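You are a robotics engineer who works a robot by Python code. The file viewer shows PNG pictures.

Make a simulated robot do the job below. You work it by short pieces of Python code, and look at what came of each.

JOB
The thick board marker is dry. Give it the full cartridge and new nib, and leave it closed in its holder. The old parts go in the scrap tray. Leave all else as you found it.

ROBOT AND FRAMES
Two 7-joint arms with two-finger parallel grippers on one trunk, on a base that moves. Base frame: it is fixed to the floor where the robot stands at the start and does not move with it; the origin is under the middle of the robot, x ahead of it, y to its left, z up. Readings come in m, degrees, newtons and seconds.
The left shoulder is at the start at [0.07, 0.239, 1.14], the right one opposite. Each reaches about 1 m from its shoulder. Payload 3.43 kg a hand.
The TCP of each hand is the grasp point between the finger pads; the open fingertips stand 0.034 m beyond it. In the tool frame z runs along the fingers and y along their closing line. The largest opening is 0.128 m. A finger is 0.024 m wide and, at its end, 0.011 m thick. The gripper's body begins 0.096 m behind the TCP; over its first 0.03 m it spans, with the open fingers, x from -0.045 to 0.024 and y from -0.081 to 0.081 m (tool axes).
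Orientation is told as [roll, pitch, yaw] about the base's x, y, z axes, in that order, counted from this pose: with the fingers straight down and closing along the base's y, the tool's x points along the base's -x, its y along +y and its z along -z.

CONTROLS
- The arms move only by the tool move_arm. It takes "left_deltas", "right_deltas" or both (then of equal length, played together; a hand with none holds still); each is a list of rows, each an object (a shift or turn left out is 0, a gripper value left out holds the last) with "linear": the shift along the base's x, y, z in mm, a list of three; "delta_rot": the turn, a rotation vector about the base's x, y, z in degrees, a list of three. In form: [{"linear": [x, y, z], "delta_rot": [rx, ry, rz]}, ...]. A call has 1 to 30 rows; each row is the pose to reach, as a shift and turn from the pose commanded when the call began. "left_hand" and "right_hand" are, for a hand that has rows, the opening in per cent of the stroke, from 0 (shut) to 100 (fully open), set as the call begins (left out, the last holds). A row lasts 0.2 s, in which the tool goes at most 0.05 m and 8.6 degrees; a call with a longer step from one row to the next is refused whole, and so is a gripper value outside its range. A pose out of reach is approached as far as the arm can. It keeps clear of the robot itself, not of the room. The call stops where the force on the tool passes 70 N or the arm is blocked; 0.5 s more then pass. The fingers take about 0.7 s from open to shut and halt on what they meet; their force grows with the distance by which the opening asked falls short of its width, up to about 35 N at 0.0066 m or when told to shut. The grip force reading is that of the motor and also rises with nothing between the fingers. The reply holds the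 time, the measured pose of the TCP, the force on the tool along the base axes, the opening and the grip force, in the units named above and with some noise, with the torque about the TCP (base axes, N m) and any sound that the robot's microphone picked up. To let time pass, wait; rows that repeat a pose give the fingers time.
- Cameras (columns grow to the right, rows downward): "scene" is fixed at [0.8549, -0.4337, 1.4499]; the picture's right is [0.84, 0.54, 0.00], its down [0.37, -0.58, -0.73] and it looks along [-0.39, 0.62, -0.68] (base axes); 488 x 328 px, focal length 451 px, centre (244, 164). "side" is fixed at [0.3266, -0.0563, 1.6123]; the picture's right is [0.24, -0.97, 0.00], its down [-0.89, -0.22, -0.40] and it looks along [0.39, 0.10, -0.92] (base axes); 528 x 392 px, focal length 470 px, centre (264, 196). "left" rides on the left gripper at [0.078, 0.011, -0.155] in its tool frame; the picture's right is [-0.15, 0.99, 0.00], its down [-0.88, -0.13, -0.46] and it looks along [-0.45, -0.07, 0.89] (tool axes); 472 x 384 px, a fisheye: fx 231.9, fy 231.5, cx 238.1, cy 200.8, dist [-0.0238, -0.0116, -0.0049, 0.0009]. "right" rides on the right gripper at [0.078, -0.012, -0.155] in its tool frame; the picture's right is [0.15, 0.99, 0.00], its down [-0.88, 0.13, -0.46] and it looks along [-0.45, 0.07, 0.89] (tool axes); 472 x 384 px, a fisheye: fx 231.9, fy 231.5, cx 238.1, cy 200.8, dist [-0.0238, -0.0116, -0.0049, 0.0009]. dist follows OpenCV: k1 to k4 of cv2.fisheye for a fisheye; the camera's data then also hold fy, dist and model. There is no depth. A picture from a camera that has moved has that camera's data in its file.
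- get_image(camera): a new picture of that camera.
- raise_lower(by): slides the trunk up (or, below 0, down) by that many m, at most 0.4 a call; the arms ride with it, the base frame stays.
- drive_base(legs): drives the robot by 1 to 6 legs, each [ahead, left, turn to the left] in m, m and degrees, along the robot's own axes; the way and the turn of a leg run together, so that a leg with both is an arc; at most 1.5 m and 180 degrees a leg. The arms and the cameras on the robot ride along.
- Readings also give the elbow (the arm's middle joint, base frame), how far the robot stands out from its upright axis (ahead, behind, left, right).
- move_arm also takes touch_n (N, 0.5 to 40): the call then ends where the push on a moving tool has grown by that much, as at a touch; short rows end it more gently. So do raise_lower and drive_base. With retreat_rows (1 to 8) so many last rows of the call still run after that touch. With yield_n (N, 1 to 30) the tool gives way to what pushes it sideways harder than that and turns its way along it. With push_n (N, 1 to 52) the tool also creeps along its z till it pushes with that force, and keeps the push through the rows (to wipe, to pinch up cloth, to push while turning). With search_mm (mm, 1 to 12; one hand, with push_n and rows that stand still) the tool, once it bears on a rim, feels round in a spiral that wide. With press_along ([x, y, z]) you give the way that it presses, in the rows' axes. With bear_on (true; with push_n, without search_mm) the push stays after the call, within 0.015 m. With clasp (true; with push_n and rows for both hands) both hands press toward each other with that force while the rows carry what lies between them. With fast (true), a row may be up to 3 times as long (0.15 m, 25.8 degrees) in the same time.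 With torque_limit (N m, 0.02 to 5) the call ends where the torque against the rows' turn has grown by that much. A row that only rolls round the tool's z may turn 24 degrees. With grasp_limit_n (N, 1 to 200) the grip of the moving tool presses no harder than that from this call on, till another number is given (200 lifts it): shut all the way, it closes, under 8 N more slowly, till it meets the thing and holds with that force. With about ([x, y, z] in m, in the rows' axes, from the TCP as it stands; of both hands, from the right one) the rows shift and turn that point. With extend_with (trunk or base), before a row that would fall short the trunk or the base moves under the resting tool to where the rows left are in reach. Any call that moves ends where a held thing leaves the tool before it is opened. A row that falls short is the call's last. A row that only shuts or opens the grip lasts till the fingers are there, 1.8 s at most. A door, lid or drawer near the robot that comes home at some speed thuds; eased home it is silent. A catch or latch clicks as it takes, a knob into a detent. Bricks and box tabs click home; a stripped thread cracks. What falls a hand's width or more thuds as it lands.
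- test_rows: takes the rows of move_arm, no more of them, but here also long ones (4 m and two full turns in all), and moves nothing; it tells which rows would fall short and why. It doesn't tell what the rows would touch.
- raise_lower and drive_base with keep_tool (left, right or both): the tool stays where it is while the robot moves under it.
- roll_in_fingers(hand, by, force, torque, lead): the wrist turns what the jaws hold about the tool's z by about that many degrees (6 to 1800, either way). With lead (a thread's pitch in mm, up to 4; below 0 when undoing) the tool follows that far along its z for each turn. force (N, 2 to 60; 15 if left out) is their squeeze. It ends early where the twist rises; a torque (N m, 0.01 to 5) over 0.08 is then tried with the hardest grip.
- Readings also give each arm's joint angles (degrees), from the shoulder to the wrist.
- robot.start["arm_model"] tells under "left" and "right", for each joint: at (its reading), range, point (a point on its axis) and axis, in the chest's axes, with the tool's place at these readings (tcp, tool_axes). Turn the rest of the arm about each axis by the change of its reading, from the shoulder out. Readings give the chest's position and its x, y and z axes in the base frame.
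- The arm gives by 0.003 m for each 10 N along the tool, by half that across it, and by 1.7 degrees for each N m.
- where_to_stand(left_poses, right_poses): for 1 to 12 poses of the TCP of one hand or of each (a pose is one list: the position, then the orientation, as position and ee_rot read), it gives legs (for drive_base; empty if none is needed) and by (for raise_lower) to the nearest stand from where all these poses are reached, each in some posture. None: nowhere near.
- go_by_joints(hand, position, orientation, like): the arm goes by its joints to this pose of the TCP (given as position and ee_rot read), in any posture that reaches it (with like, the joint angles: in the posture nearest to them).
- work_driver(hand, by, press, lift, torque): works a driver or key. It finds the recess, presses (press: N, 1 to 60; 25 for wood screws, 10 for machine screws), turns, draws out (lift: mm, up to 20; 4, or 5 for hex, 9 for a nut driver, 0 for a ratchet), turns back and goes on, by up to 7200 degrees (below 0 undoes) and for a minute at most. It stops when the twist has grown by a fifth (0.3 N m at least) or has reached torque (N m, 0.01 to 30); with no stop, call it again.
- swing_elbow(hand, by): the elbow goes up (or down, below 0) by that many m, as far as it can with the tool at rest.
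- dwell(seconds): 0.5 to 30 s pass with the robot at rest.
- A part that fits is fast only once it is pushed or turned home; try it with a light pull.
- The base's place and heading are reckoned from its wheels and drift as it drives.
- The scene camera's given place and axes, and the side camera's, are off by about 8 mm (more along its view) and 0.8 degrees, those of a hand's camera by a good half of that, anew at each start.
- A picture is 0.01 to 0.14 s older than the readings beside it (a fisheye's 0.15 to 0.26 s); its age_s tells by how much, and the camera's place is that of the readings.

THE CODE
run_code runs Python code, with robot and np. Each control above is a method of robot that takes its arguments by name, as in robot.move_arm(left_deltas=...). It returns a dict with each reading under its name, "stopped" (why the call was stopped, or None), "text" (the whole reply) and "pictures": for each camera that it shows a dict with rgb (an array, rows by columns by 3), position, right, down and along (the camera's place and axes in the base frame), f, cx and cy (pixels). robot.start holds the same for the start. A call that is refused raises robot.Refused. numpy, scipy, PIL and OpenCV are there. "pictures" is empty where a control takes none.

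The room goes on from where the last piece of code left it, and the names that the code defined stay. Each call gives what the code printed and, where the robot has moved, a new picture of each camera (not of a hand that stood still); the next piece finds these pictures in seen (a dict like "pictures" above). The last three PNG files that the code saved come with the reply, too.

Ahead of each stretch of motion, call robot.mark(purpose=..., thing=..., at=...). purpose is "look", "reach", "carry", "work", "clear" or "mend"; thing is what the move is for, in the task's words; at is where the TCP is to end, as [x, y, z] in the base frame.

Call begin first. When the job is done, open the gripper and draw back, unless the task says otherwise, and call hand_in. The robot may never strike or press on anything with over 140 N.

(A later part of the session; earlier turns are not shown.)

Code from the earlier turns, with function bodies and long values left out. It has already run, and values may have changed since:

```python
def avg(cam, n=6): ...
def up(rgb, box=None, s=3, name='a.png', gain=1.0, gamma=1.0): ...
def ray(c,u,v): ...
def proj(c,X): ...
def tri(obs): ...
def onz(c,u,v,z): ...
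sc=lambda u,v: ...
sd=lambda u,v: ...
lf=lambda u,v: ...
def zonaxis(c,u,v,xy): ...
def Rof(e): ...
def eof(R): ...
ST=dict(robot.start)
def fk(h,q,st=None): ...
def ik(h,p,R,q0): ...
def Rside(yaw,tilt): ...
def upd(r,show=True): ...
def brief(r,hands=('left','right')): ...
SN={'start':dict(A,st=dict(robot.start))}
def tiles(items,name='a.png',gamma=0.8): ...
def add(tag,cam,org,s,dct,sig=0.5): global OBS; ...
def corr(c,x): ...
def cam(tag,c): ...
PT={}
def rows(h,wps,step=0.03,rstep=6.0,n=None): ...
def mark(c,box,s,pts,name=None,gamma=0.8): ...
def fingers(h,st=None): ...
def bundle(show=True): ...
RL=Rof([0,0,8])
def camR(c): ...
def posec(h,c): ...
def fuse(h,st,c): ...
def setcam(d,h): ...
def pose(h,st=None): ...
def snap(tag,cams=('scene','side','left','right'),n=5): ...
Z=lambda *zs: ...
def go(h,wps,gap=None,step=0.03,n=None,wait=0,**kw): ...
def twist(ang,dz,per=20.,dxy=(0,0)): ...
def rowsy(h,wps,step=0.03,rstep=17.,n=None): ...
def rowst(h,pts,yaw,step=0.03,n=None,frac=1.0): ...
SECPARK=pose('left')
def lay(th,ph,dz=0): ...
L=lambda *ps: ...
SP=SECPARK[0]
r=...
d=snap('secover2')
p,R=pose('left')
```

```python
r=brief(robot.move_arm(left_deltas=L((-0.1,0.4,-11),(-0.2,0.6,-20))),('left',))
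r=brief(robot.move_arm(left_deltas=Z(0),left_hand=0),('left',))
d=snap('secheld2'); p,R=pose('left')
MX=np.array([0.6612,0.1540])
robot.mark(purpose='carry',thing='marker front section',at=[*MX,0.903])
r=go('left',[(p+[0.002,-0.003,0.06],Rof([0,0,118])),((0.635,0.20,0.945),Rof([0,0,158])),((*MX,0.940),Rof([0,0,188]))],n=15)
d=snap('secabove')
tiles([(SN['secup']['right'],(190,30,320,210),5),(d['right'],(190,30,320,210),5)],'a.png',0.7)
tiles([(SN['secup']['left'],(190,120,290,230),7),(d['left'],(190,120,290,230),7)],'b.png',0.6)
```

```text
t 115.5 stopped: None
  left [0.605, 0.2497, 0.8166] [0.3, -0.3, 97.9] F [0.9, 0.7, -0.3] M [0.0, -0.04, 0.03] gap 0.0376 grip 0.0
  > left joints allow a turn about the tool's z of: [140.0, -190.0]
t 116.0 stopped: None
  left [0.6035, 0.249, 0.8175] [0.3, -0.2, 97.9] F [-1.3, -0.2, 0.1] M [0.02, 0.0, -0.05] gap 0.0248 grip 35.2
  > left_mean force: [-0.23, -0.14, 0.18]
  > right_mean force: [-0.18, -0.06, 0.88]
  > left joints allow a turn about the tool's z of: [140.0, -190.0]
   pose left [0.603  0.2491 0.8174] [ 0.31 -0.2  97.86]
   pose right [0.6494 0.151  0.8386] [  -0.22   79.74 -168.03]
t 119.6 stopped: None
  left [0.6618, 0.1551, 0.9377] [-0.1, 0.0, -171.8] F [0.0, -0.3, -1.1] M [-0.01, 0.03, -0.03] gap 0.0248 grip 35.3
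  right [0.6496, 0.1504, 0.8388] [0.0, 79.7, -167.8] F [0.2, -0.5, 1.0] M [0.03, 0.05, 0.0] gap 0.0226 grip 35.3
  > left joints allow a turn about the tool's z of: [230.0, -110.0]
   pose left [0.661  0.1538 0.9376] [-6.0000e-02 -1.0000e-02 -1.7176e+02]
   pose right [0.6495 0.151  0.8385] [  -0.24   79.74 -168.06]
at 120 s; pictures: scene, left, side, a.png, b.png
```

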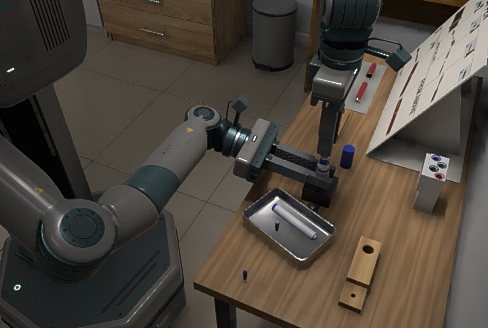

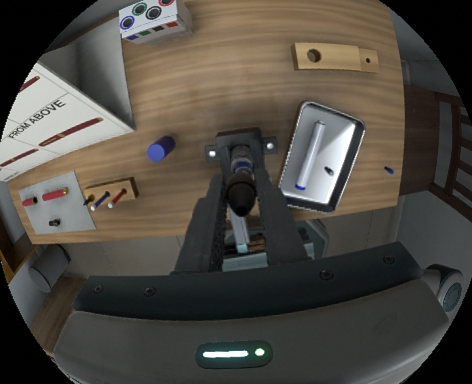

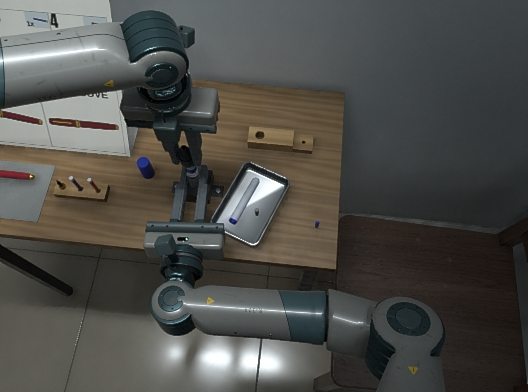

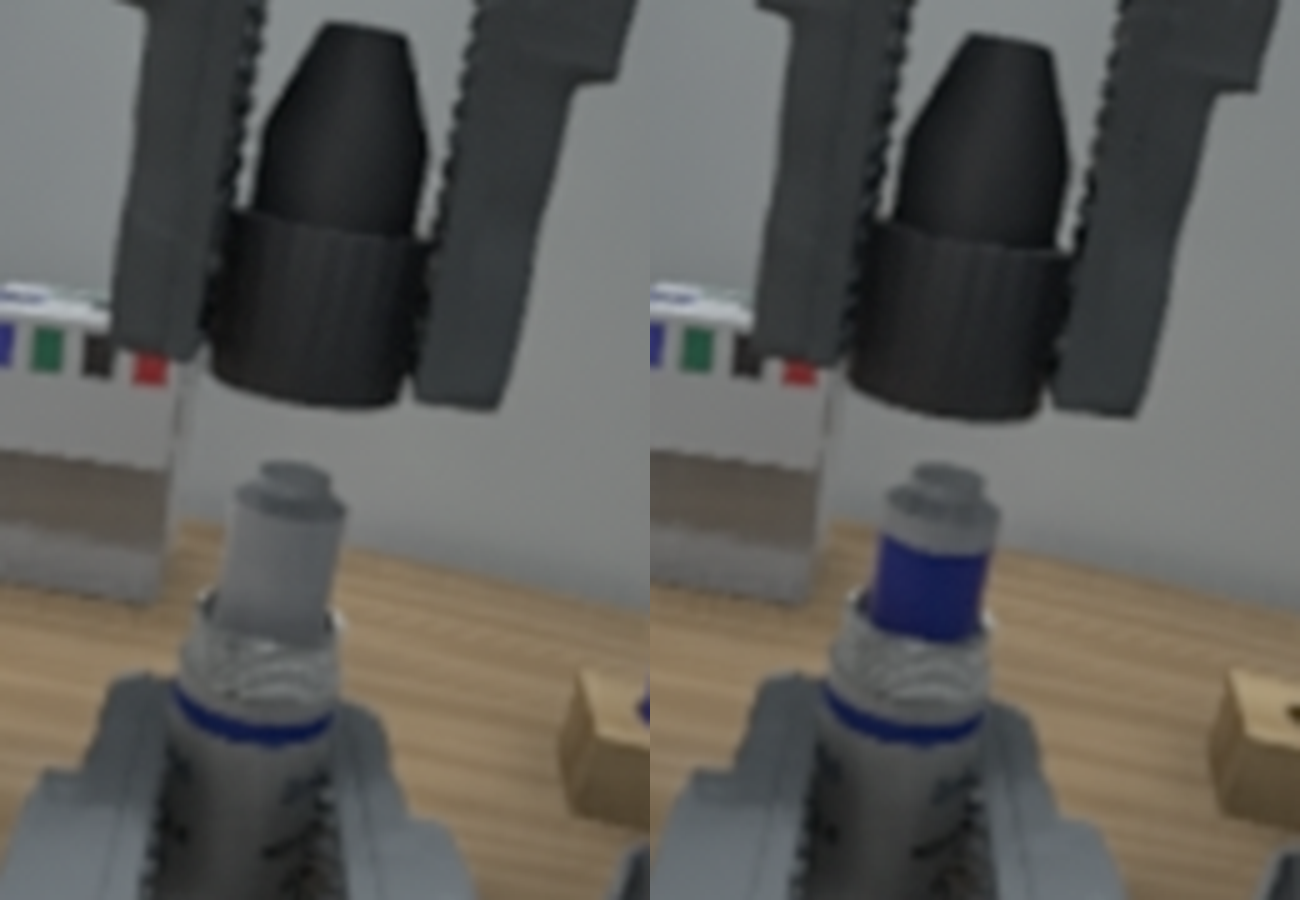

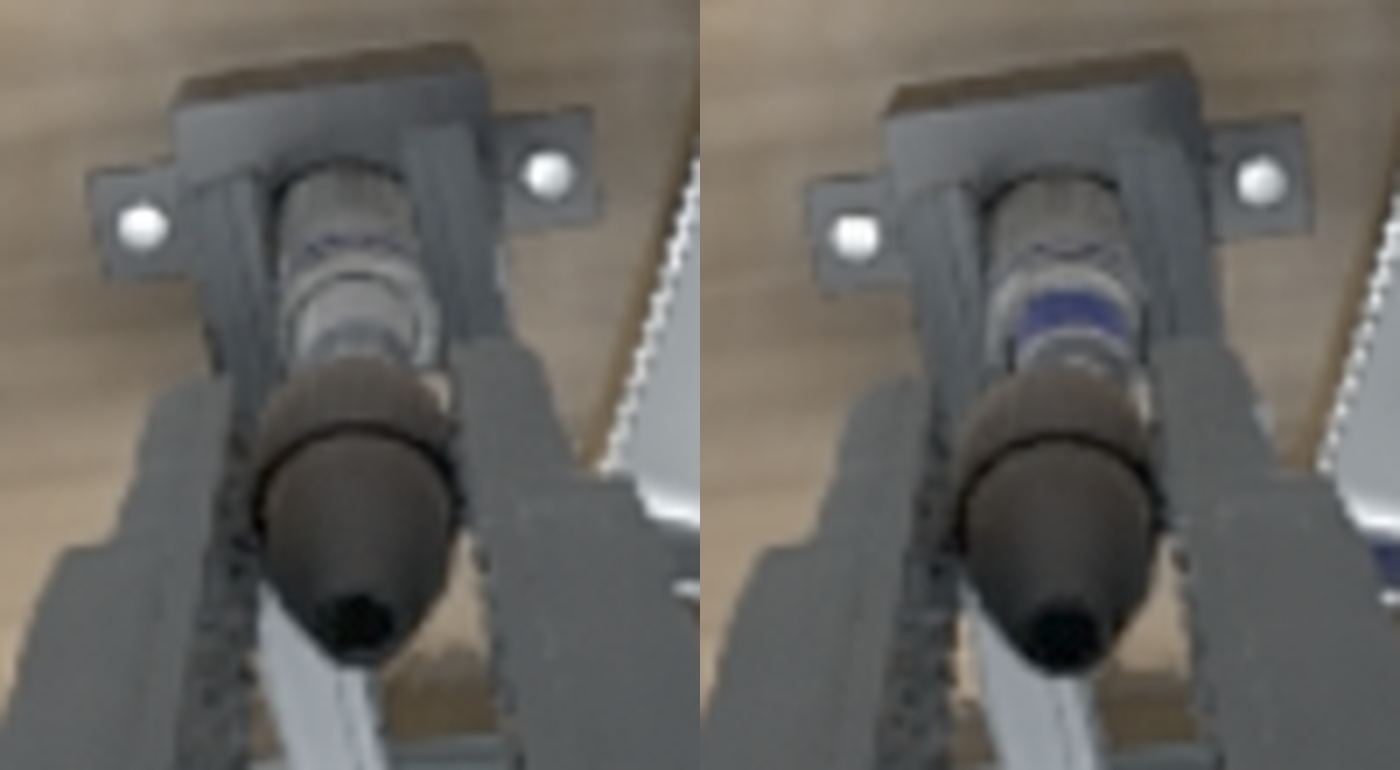

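```python
r=brief(robot.move_arm(left_deltas=L((0.7,-1.1,-5),*[(0.9,-1.3,-z) for z in (10,15,20,25,29,32,34,35.5,37,38.5,40,41.5)]),touch_n=3))
d=snap('secon')
tiles([(SN['back3']['right'],(190,80,310,230),6),(d['right'],(190,80,310,230),6)],'a.png',0.7)
```

```text
t 122.6 stopped: stopped in row 12 (left hand): the force on the tool changed by as much as was asked; the commanded pose now lies on the row's line, as far along as the tool got
  left [0.6637, 0.155, 0.9022] [0.0, 0.0, -171.8] F [0.7, -1.8, 0.4] M [-0.05, -0.04, -0.01] gap 0.0248 grip 34.4
  right [0.6492, 0.1506, 0.8388] [-0.3, 79.7, -168.1] F [-1.6, 1.7, 1.4] M [0.0, 0.05, 0.01] gap 0.0226 grip 35.5
  > left joints allow a turn about the tool's z of: [230.0, -110.0]
   pose left [0.6633 0.1539 0.9026] [ 6.000e-02  1.000e-02 -1.718e+02]
   pose right [0.6491 0.1512 0.8385] [  -0.52   79.72 -168.31]
at 123 s; pictures: scene, left, side, a.png
```

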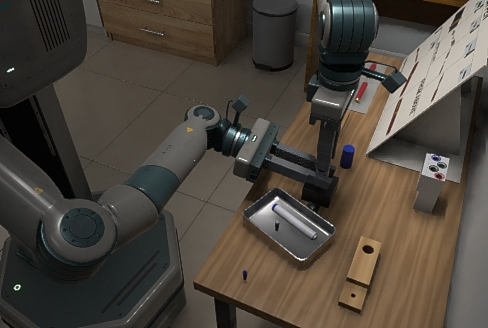

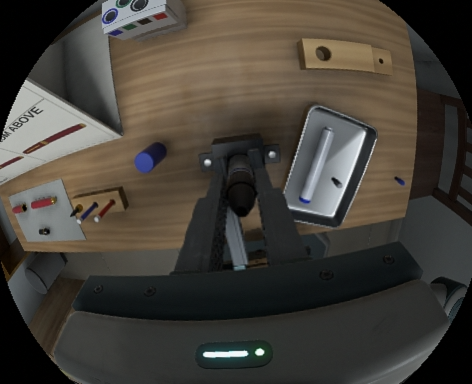

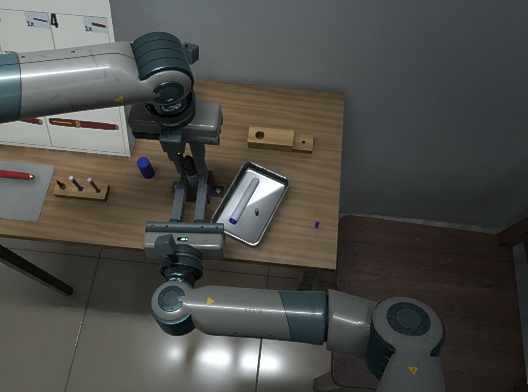

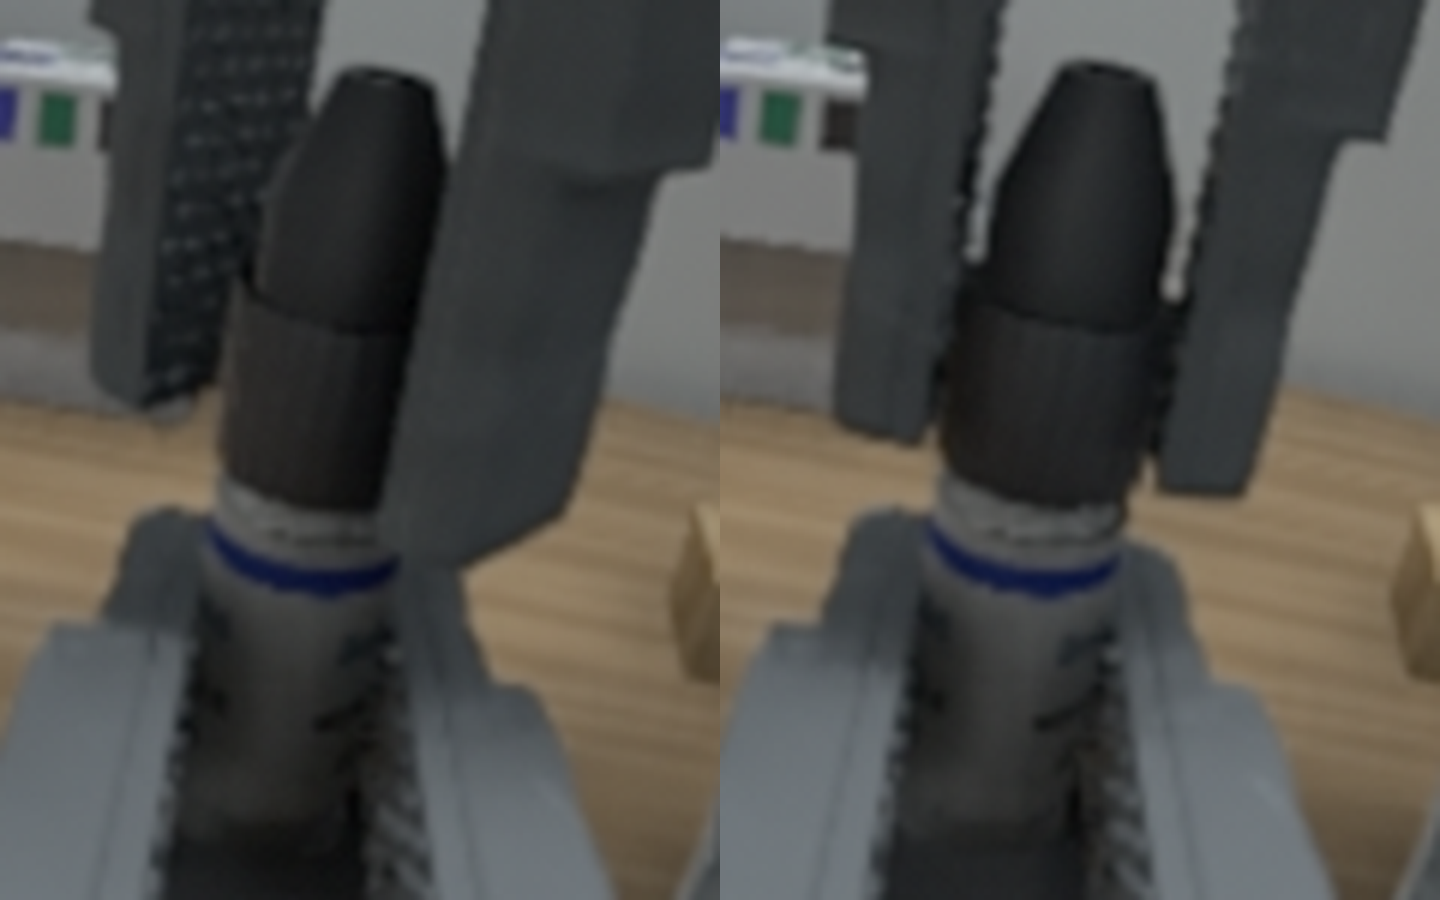

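```python
robot.mark(purpose='work',thing='marker front section',at=[*MX,0.898])
rw=L((-0.3,-0.3,-1.5))+[dict(linear=[x['linear'][0]-0.3,x['linear'][1]-0.3,x['linear'][2]-1.5],delta_rot=x['delta_rot']) for x in twist(-216,-1.0,18,dxy=(-0.8,0))]
rw+=[rw[-1]]*2
r=brief(robot.move_arm(left_deltas=rw,torque_limit=0.3))
d=snap('on1')
tiles([(SN['secon']['right'],(190,80,310,230),6),(d['right'],(190,80,310,230),6)],'a.png',0.7)
```

```text
t 125.9 stopped: None
  left [0.661, 0.1553, 0.902] [0.1, -0.1, -27.5] F [-2.9, 1.7, 6.2] M [0.21, -0.01, 0.0] gap 0.0248 grip 35.1
  right [0.65, 0.1504, 0.8387] [-0.2, 79.4, -168.2] F [1.7, -1.0, 0.8] M [0.02, 0.17, -0.02] gap 0.0226 grip 35.0
  > left_mean force: [-3.09, 2.75, 5.34]
  > right_mean force: [2.15, -1.07, 0.48]
  > left joints allow a turn about the tool's z of: [20.0, -320.0]
   pose left [0.6609 0.1549 0.9014] [  0.08  -0.1  -27.48]
   pose right [0.6501 0.1512 0.8388] [  -0.35   79.44 -168.31]
at 126 s; pictures: scene, left, side, a.png
```

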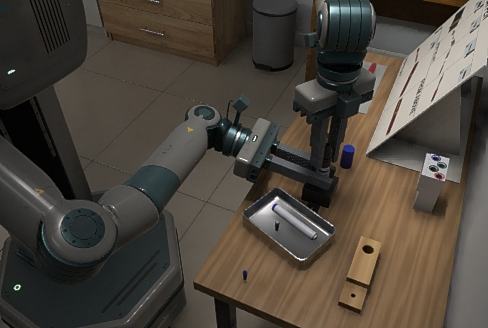

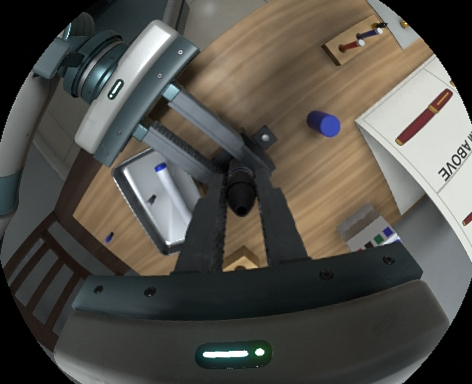

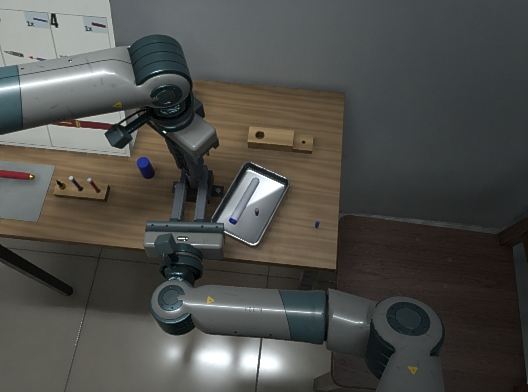

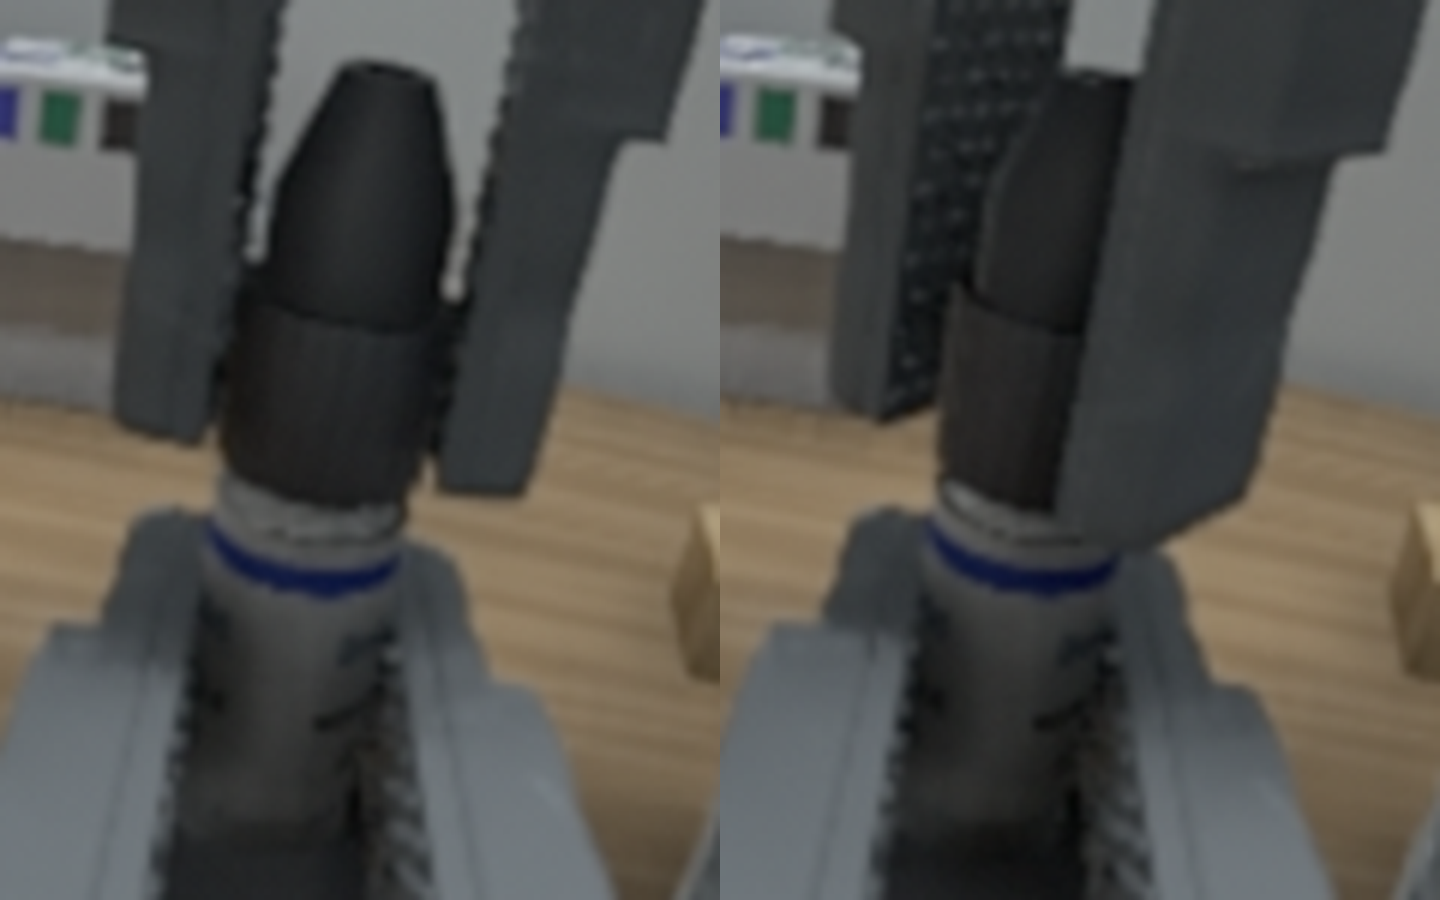

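```python
r=brief(robot.move_arm(left_deltas=Z(0)+twist(308,1.5,23,dxy=(-0.2,0.2)),left_hand=27),('left',))
d=snap('onb1'); p,R=pose('left')
mark(cam('onb1','left'),(180,140,300,270),5,[p+R[:,2]*(p[2]-z) for z in (.9127,.887)],'b.png',gamma=0.6)
r=brief(robot.move_arm(left_deltas=Z(0),left_hand=0,grasp_limit_n=14),('left',))
r=brief(robot.move_arm(left_deltas=twist(-308,-1.5,22),torque_limit=0.2))
d=snap('on2')
tiles([(SN['back2']['right'],(190,80,310,230),6),(d['right'],(190,80,310,230),6)],'a.png',0.7)
```

```text
t 131.1 stopped: None
  left [0.6614, 0.1548, 0.9022] [-0.2, -0.2, -79.7] F [0.0, -0.2, 0.1] M [0.0, 0.02, 0.0] gap 0.0349 grip 0.1
  > left joints allow a turn about the tool's z of: [330.0, -30.0]
   pose left [0.6617 0.1541 0.9015] [ -0.18  -0.22 -79.73]
   pose right [0.6485 0.1513 0.8389] [ 1.0000e-02  7.9820e+01 -1.6784e+02]
t 132.0 stopped: None
  left [0.6612, 0.1547, 0.9022] [-0.2, -0.3, -79.6] F [1.4, 0.7, 0.4] M [0.02, -0.09, 0.01] gap 0.0248 grip 12.6
  > left_mean force: [0.61, 0.14, 0.03]
  > right_mean force: [-0.48, -0.18, 1.02]
  > left joints allow a turn about the tool's z of: [330.0, -30.0]
t 135.4 stopped: None
  left [0.6625, 0.1538, 0.9005] [-0.3, 0.2, -27.8] F [-2.1, 0.9, -0.6] M [0.15, 0.0, 0.0] gap 0.0247 grip 13.0
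  right [0.6501, 0.1514, 0.8379] [0.5, 79.5, -167.5] F [2.0, -1.4, 2.3] M [-0.06, 0.16, -0.01] gap 0.0226 grip 35.3
  > left joints allow a turn about the tool's z of: [20.0, -330.0]
   pose left [0.6626 0.1534 0.9006] [ -0.28   0.16 -27.87]
   pose right [0.6501 0.1516 0.8374] [   0.4    79.53 -167.55]
at 135 s; pictures: scene, side, b.png, a.png
```

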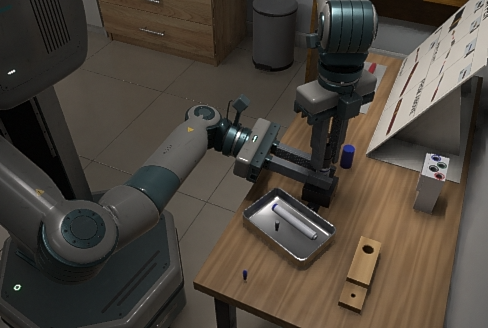

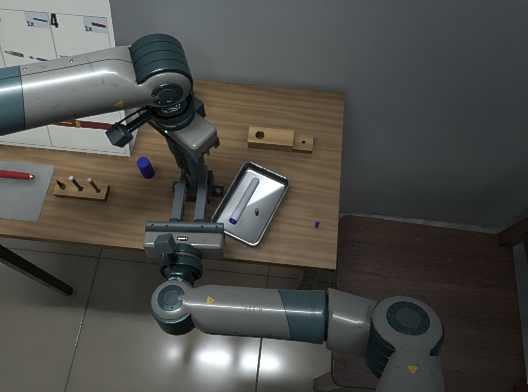

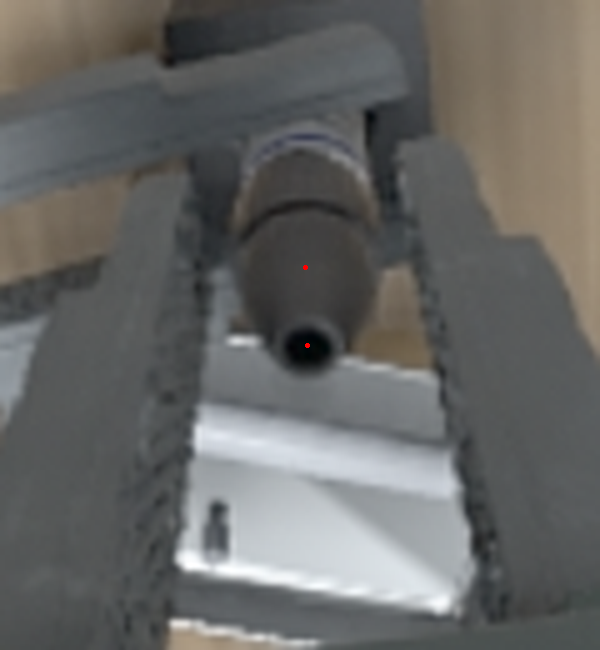

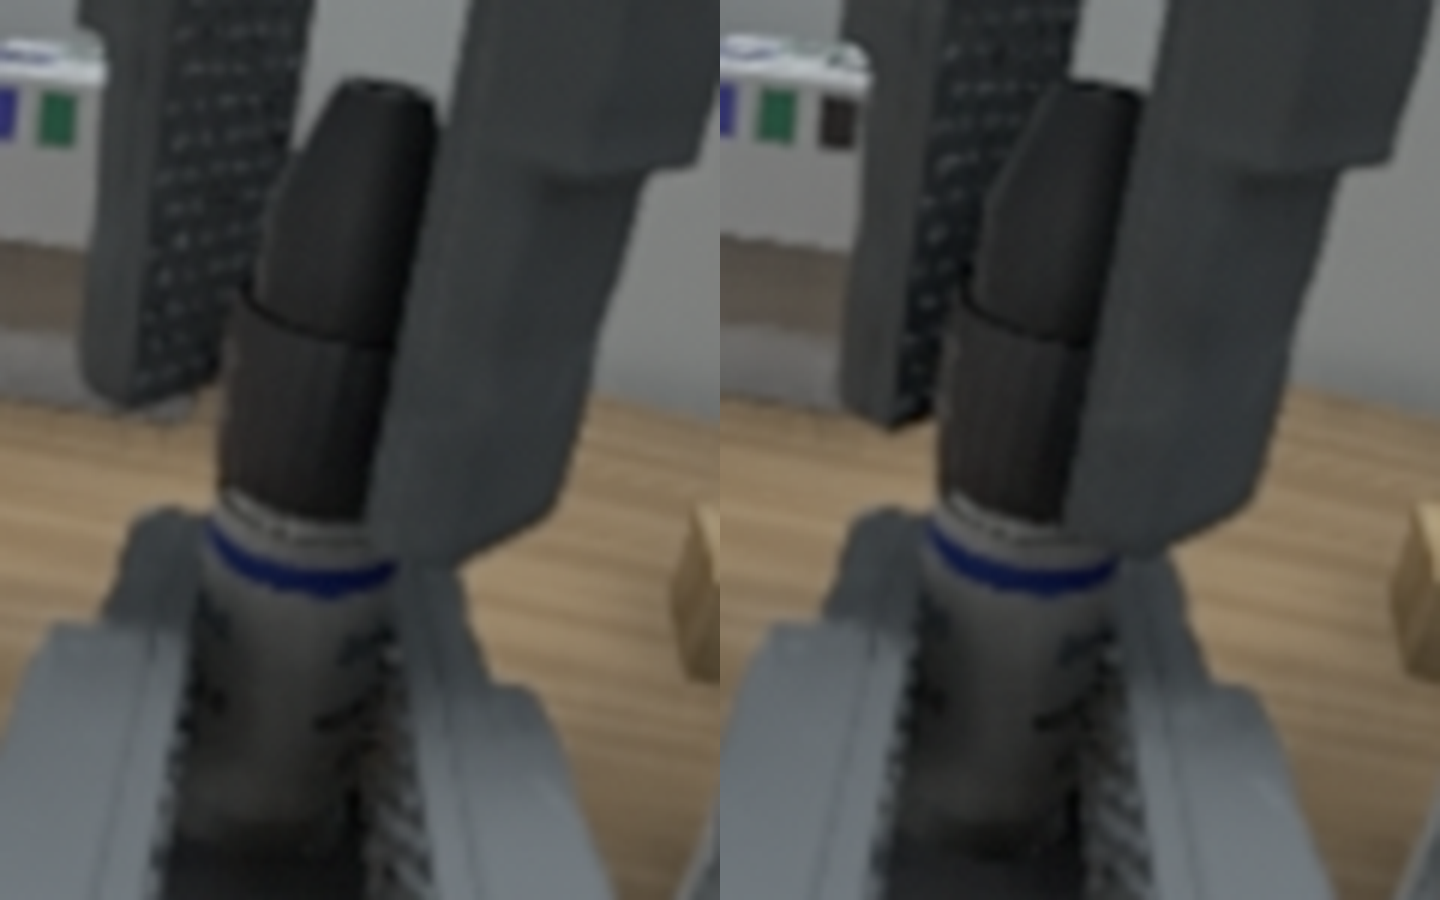

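```python
r=brief(robot.move_arm(left_deltas=Z(0)+twist(320,0,23),left_hand=27),('left',))
r=brief(robot.move_arm(left_deltas=Z(0),left_hand=0),('left',))
r=brief(robot.move_arm(left_deltas=twist(-326,-1.5,22),torque_limit=0.2))
d=snap('on3')
tiles([(SN['back1']['right'],(190,80,310,230),6),(d['right'],(190,80,310,230),6)],'a.png',0.7)
```

```text
t 139.3 stopped: None
  left [0.6626, 0.1553, 0.9004] [-0.2, 0.0, -67.4] F [-0.2, 0.1, -0.9] M [0.01, -0.03, 0.0] gap 0.035 grip 0.1
  > left joints allow a turn about the tool's z of: [340.0, -10.0]
t 140.5 stopped: None
  left [0.6622, 0.1553, 0.9004] [-0.2, -0.3, -67.7] F [1.5, 0.8, 0.9] M [0.04, -0.06, 0.03] gap 0.0251 grip 13.1
  > left_mean force: [0.39, -0.07, -0.04]
  > right_mean force: [-0.23, 0.37, 0.78]
  > left joints allow a turn about the tool's z of: [340.0, -10.0]
t 144.1 stopped: None
  left [0.6632, 0.1547, 0.898] [-0.3, 0.2, -33.6] F [-1.9, 0.3, 0.4] M [0.08, 0.01, 0.03] gap 0.025 grip 13.2
  right [0.6494, 0.1519, 0.8377] [0.3, 79.5, -167.7] F [1.5, 0.3, 1.0] M [-0.08, 0.14, 0.02] gap 0.0225 grip 35.0
  > left joints allow a turn about the tool's z of: [10.0, -330.0]
   pose left [0.6634 0.1545 0.898 ] [ -0.23   0.2  -33.58]
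   pose right [0.6498 0.1519 0.8373] [   0.19   79.52 -167.76]
at 144 s; pictures: scene, left, side, a.png
```

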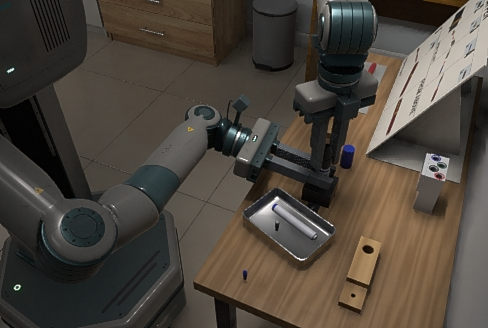

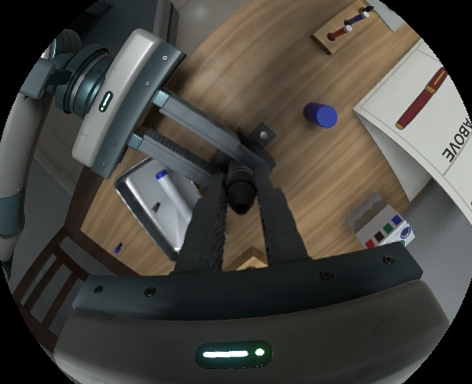

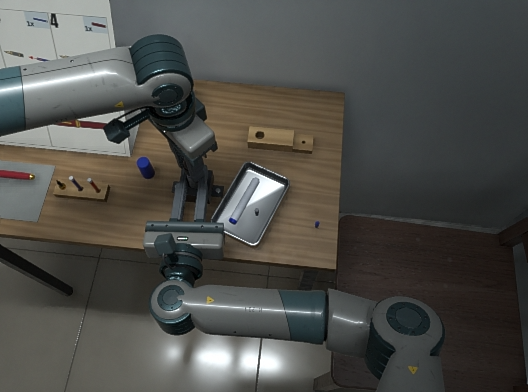

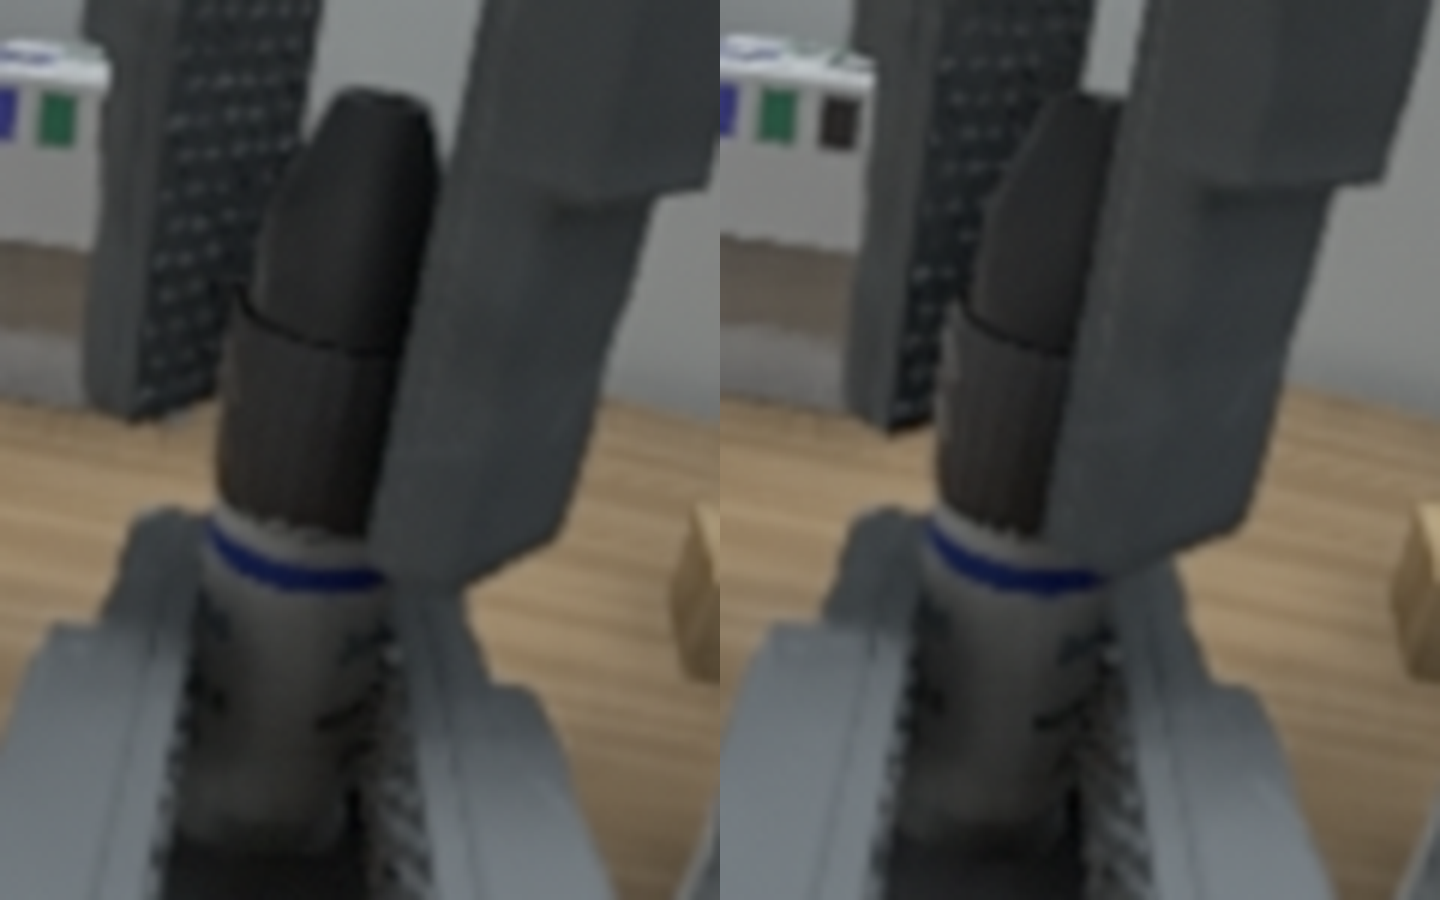

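```python
r=brief(robot.move_arm(left_deltas=Z(0)+twist(324,0,23.5),left_hand=27),('left',))
r=brief(robot.move_arm(left_deltas=Z(0),left_hand=0,grasp_limit_n=18),('left',))
angs=list(range(20,161,20))+list(range(170,321,10))
r=brief(robot.move_arm(left_deltas=[dict(linear=[0,0,-1.4*a/320],delta_rot=[0,0,-a]) for a in angs],torque_limit=0.18))
d=snap('on4')
tiles([(SN['secheld']['right'],(190,80,310,230),6),(d['right'],(190,80,310,230),6)],'a.png',0.7)
```

```text
t 148.0 stopped: None
  left [0.6615, 0.1546, 0.8984] [-0.5, -0.3, -69.9] F [-0.5, 0.0, -0.3] M [0.02, 0.01, -0.01] gap 0.0341 grip 0.1
  > left joints allow a turn about the tool's z of: [340.0, -20.0]
t 148.8 stopped: None
  left [0.6618, 0.1549, 0.8983] [-0.5, -0.3, -69.9] F [-1.1, -0.7, 0.9] M [0.0, -0.07, 0.0] gap 0.0247 grip 15.8
  > left_mean force: [-0.24, -0.22, 0.26]
  > right_mean force: [0.17, -0.29, 0.95]
  > left joints allow a turn about the tool's z of: [340.0, -20.0]
t 152.8 stopped: stopped in row 17 (left hand): the torque grew by the amount asked; the commanded pose is now the measured one
  left [0.6606, 0.1545, 0.8974] [-0.3, 0.4, 48.4] F [-0.8, 0.7, 0.7] M [0.02, 0.02, -0.14] gap 0.0244 grip 17.7
  right [0.6504, 0.1524, 0.8396] [0.2, 79.7, -167.8] F [0.0, 0.8, 1.1] M [-0.01, 0.02, 0.19] gap 0.0226 grip 35.1
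  > left joints allow a turn about the tool's z of: [100.0, -260.0]
   pose left [0.661  0.1548 0.8975] [-0.27  0.39 48.37]
   pose right [0.6496 0.1522 0.8391] [   0.21   79.7  -167.76]
at 153 s; pictures: scene, left, side, a.png
```

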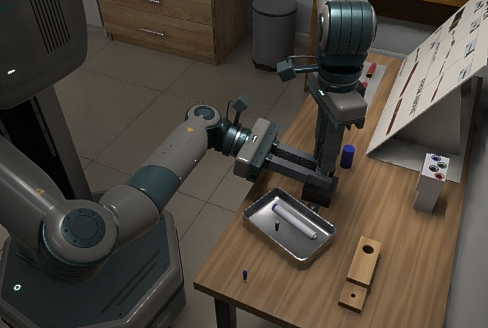

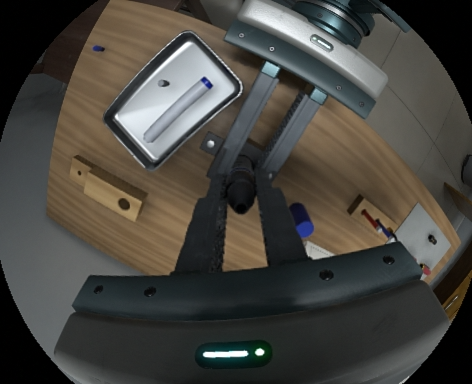

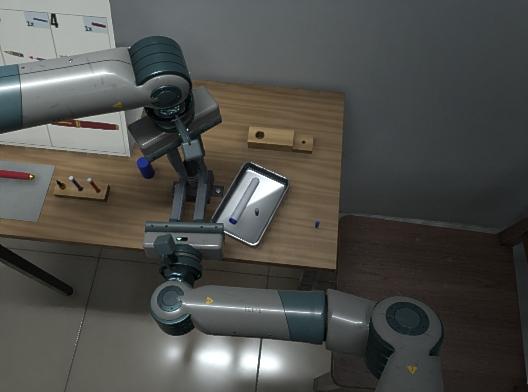

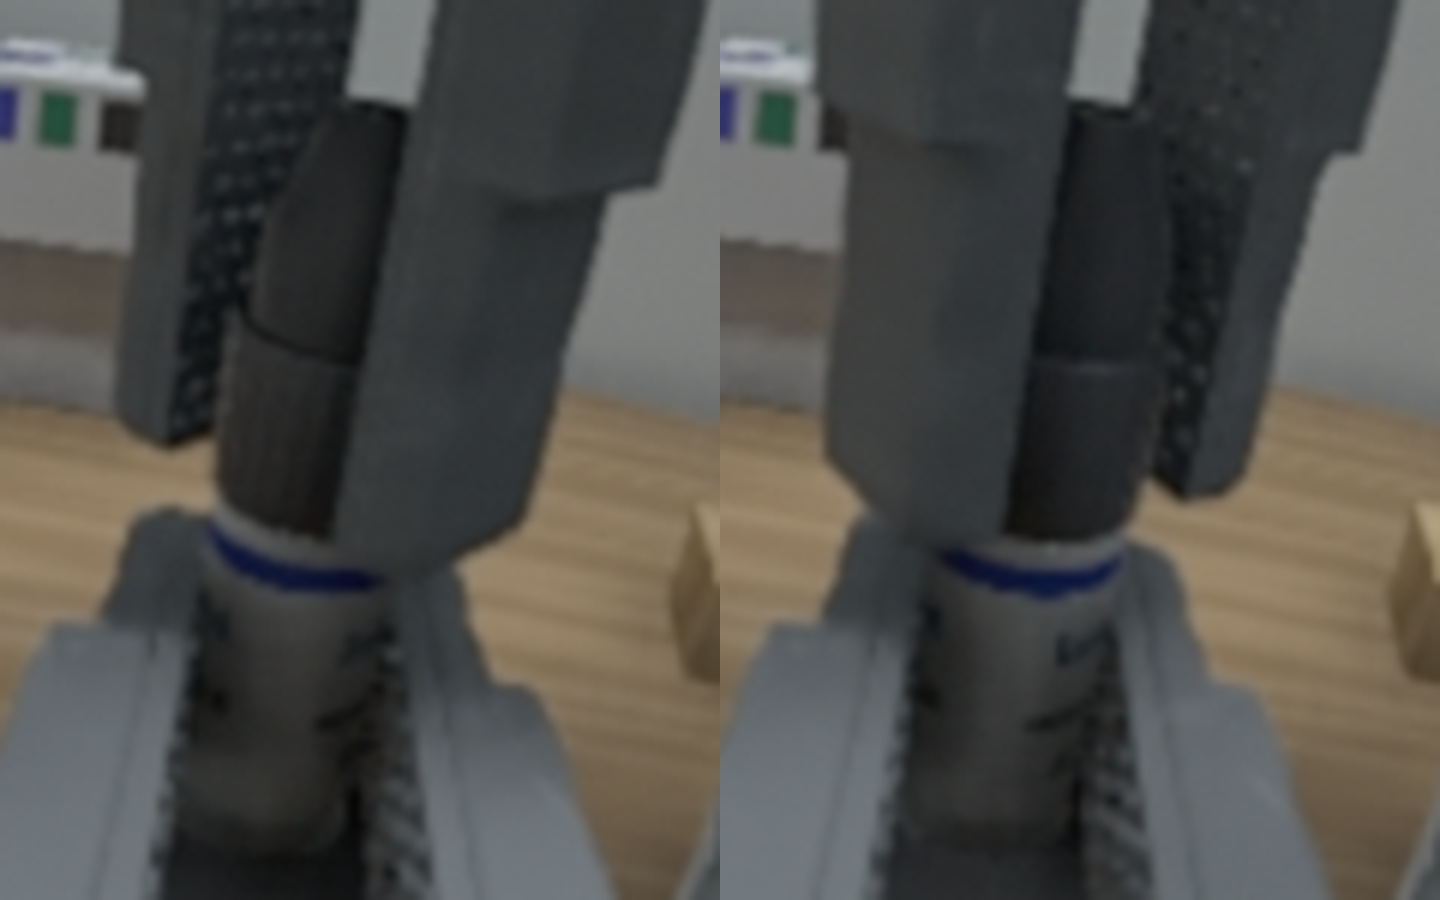

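```python
r=brief(robot.move_arm(left_deltas=[dict(delta_rot=[0,0,-a]) for a in np.arange(1.5,19,1.5).tolist()],torque_limit=0.35))
d=snap('on5')
tiles([(SN['on4']['right'],(190,80,310,230),6),(d['right'],(190,80,310,230),6)],'a.png',0.7)
```

```text
t 156.9 stopped: None
  left [0.6605, 0.1542, 0.8974] [-0.4, 0.0, 31.8] F [-0.4, -1.1, 0.3] M [-0.01, 0.01, 0.27] gap 0.0249 grip 19.2
  right [0.6507, 0.1523, 0.8396] [0.9, 79.7, -167.9] F [0.4, 0.7, 1.2] M [-0.05, -0.04, -0.21] gap 0.0226 grip 35.2
  > left joints allow a turn about the tool's z of: [80.0, -280.0]
   pose left [0.661  0.1548 0.8977] [-0.38  0.06 31.8 ]
   pose right [0.6498 0.1526 0.8385] [   0.78   79.72 -167.96]
at 157 s; pictures: scene, left, side, a.png
```

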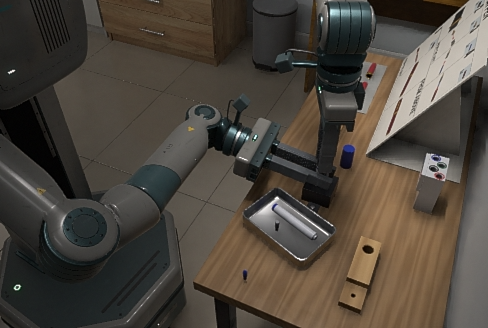

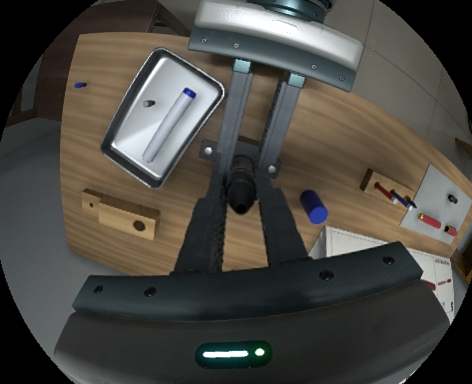

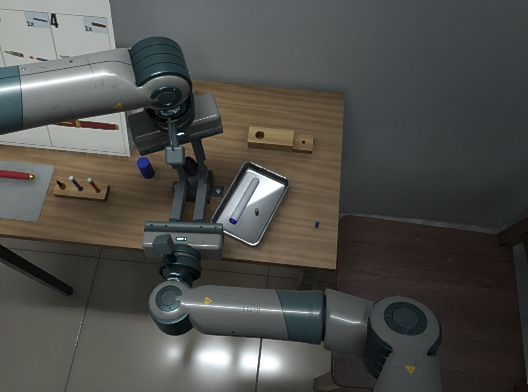

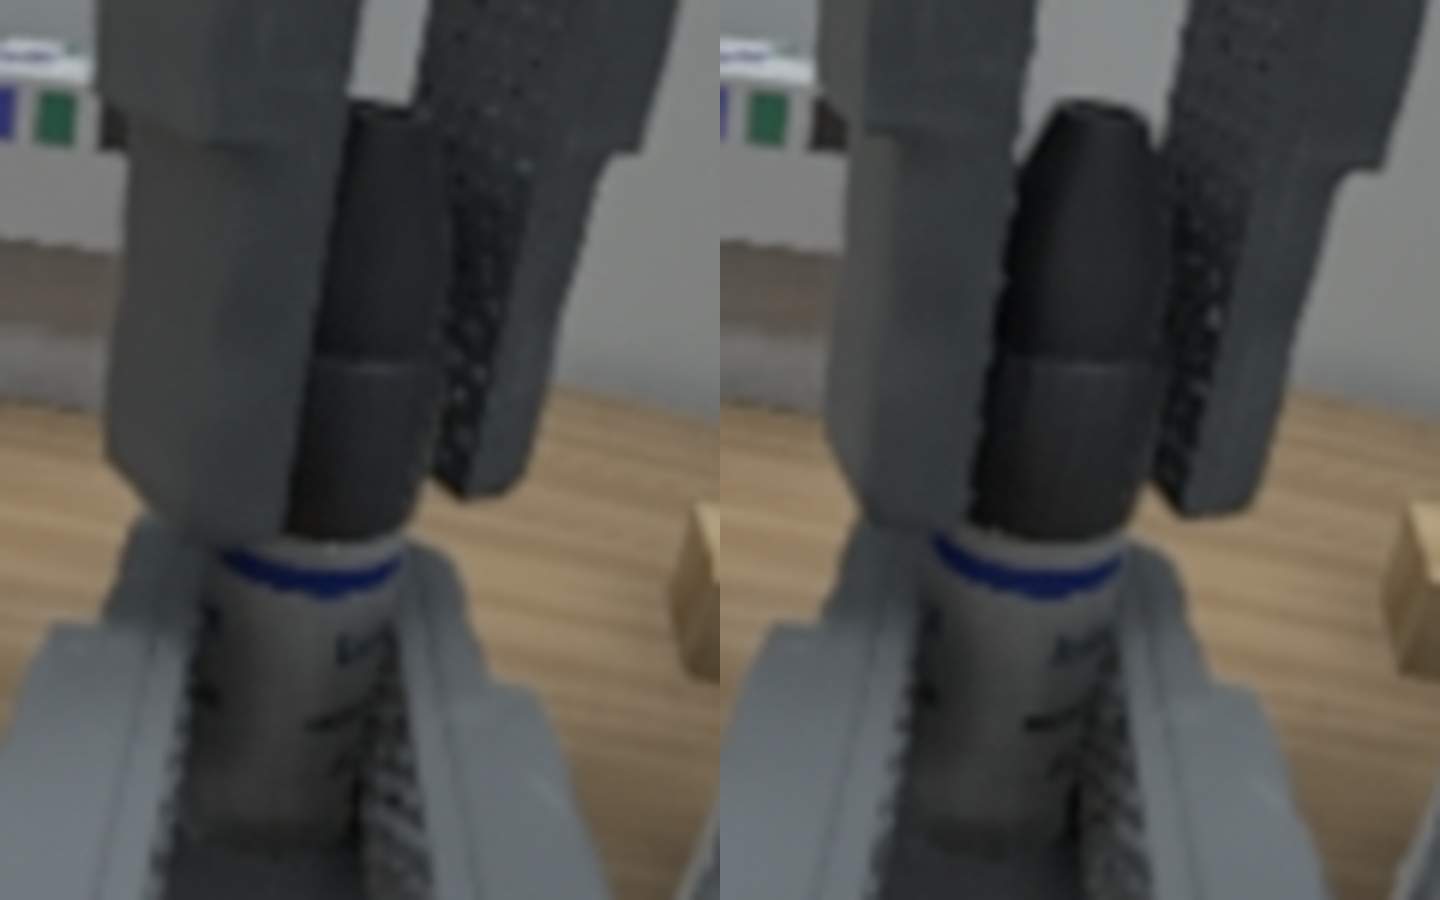

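```python
bundle(False); print(PT['nibtop'],PT['nibbot'],ST['left_elbow'])
NP=(PT['nibtop'][:2]+PT['nibbot'][:2])/2
p,R=pose('left')
robot.mark(purpose='clear',thing='marker front section',at=[0.661,0.1545,0.955])
r=go('left',[((0.661,0.1545,0.955),Rof([0,0,24]))],gap=0.034,wait=2,n=2)
robot.mark(purpose='reach',thing='new nib',at=[*NP.round(4),0.827])
r=go('left',[((0.652,0.04,0.955),Rof([0,0,14])),((NP[0],NP[1]+0.004,0.895),RL),((*NP,0.848),RL)],gap=0.026)
print(ST['left_elbow'])
d=snap('nnover')
p,R=pose('left')
mark(cam('nnover','left'),(200,130,280,210),10,[p+R[:,2]*(p[2]-z) for z in (.779,.790,.802)],'b.png',gamma=0.6)
up(d['scene']['rgb'],(205,220,285,300),10,'a.png',gamma=0.7)
up(d['right']['rgb'],(200,70,310,230),6,'c.png',gamma=0.7)
```

```text
rms 1.25 [(('start', 'left', 'screwR'), array([0.9, 0.7])), (('start', 'right', 'captop'), array([-1.1, -0.1])), (('via', 'right', 'hbNR'), array([0. , 1.1])), (('via', 'right', 'R:s1'), array([-2.5,  0.2])), (('via', 'right', 'R:s2'), array([-1.8,  0. ])), (('via', 'right', 'R:s4'), array([ 0.8, -1.1])), (('pre', 'right', 'hNR'), array([0.3, 1.4])), (('start', 'left', 'L:s3'), array([-1.2,  0.1])), (('start', 'left', 'L:s4'), array([-1.2,  0.1])), (('over', 'left', 'screwL'), array([-2.7,  0.4])), (('over', 'left', 'R:s4'), array([-0.5, -1.3])), (('over', 'left', 'R:s3'), array([-0.3, -1.4])), (('over', 'left', 'R:s2'), array([-0.4, -1.6])), (('over', 'left', 'R:s1'), array([-0.3, -1.7])), (('capdown', 'right', 'L:s1'), array([ 1.9, -0.8])), (('capdown', 'right', 'L:s2'), array([ 1.4, -1. ])), (('capdown', 'right', 'L:s3'), array([ 0.5, -0.9])), (('capdown', 'right', 'L:s4'), array([ 0.2, -1.1])), (('nibtray', 'left', 'R:s4'), array([ 3.1, -0.2])), (('nibtray', 'left', 'R:s3'), array([ 4. , -0.2])), (('nibtray', 'left',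 'screwR'), array([1.2, 0.8])), (('nibtray', 'left', 'nibtop'), array([-1.,  1.])), (('nibtray', 'left', 'hbNR'), array([1.5, 0.6])), (('capdown', 'left', 'hFL'), array([ 0.7, -0.8])), (('secup', 'left', 'screwL'), array([0.4, 1.2])), (('secup', 'left', 'screwR'), array([-0.9,  0.5])), (('secdown', 'left', 'screwL'), array([-0.1,  1. ])), (('secdown', 'right', 'L:s3'), array([-0.2,  1. ]))]
[ 0.639285   -0.08425456  0.80234826] [ 0.63940515 -0.08455389  0.78162468] [0.4565, 0.4226, 1.1682]
t 158.5 stopped: None
  left [0.662, 0.1548, 0.9542] [-0.1, 0.3, 23.7] F [-0.4, 0.0, -0.6] M [0.01, 0.0, 0.05] gap 0.034 grip 0.1
  right [0.6505, 0.1522, 0.8396] [0.6, 79.6, -167.7] F [-0.3, 0.2, 0.6] M [-0.03, 0.03, -0.04] gap 0.0226 grip 34.9
  > left joints allow a turn about the tool's z of: [70.0, -290.0]
t 161.9 stopped: None
  left [0.6404, -0.0839, 0.8486] [-0.1, 0.0, 7.8] F [0.1, 0.0, -0.5] M [0.0, 0.03, -0.03] gap 0.0261 grip 0.0
  right [0.6498, 0.1504, 0.8383] [0.1, 79.6, -168.1] F [0.5, 0.3, 0.4] M [0.02, 0.0, -0.01] gap 0.0226 grip 35.1
  > left joints allow a turn about the tool's z of: [70.0, -290.0]
[0.4954, 0.2223, 1.1391]
   pose left [ 0.6397 -0.0835  0.849 ] [-0.05 -0.05  7.81]
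   pose right [0.6491 0.1512 0.8378] [ 5.0000e-02  7.9620e+01 -1.6816e+02]
at 162 s; pictures: scene, left, side, b.png, a.png, c.png
```

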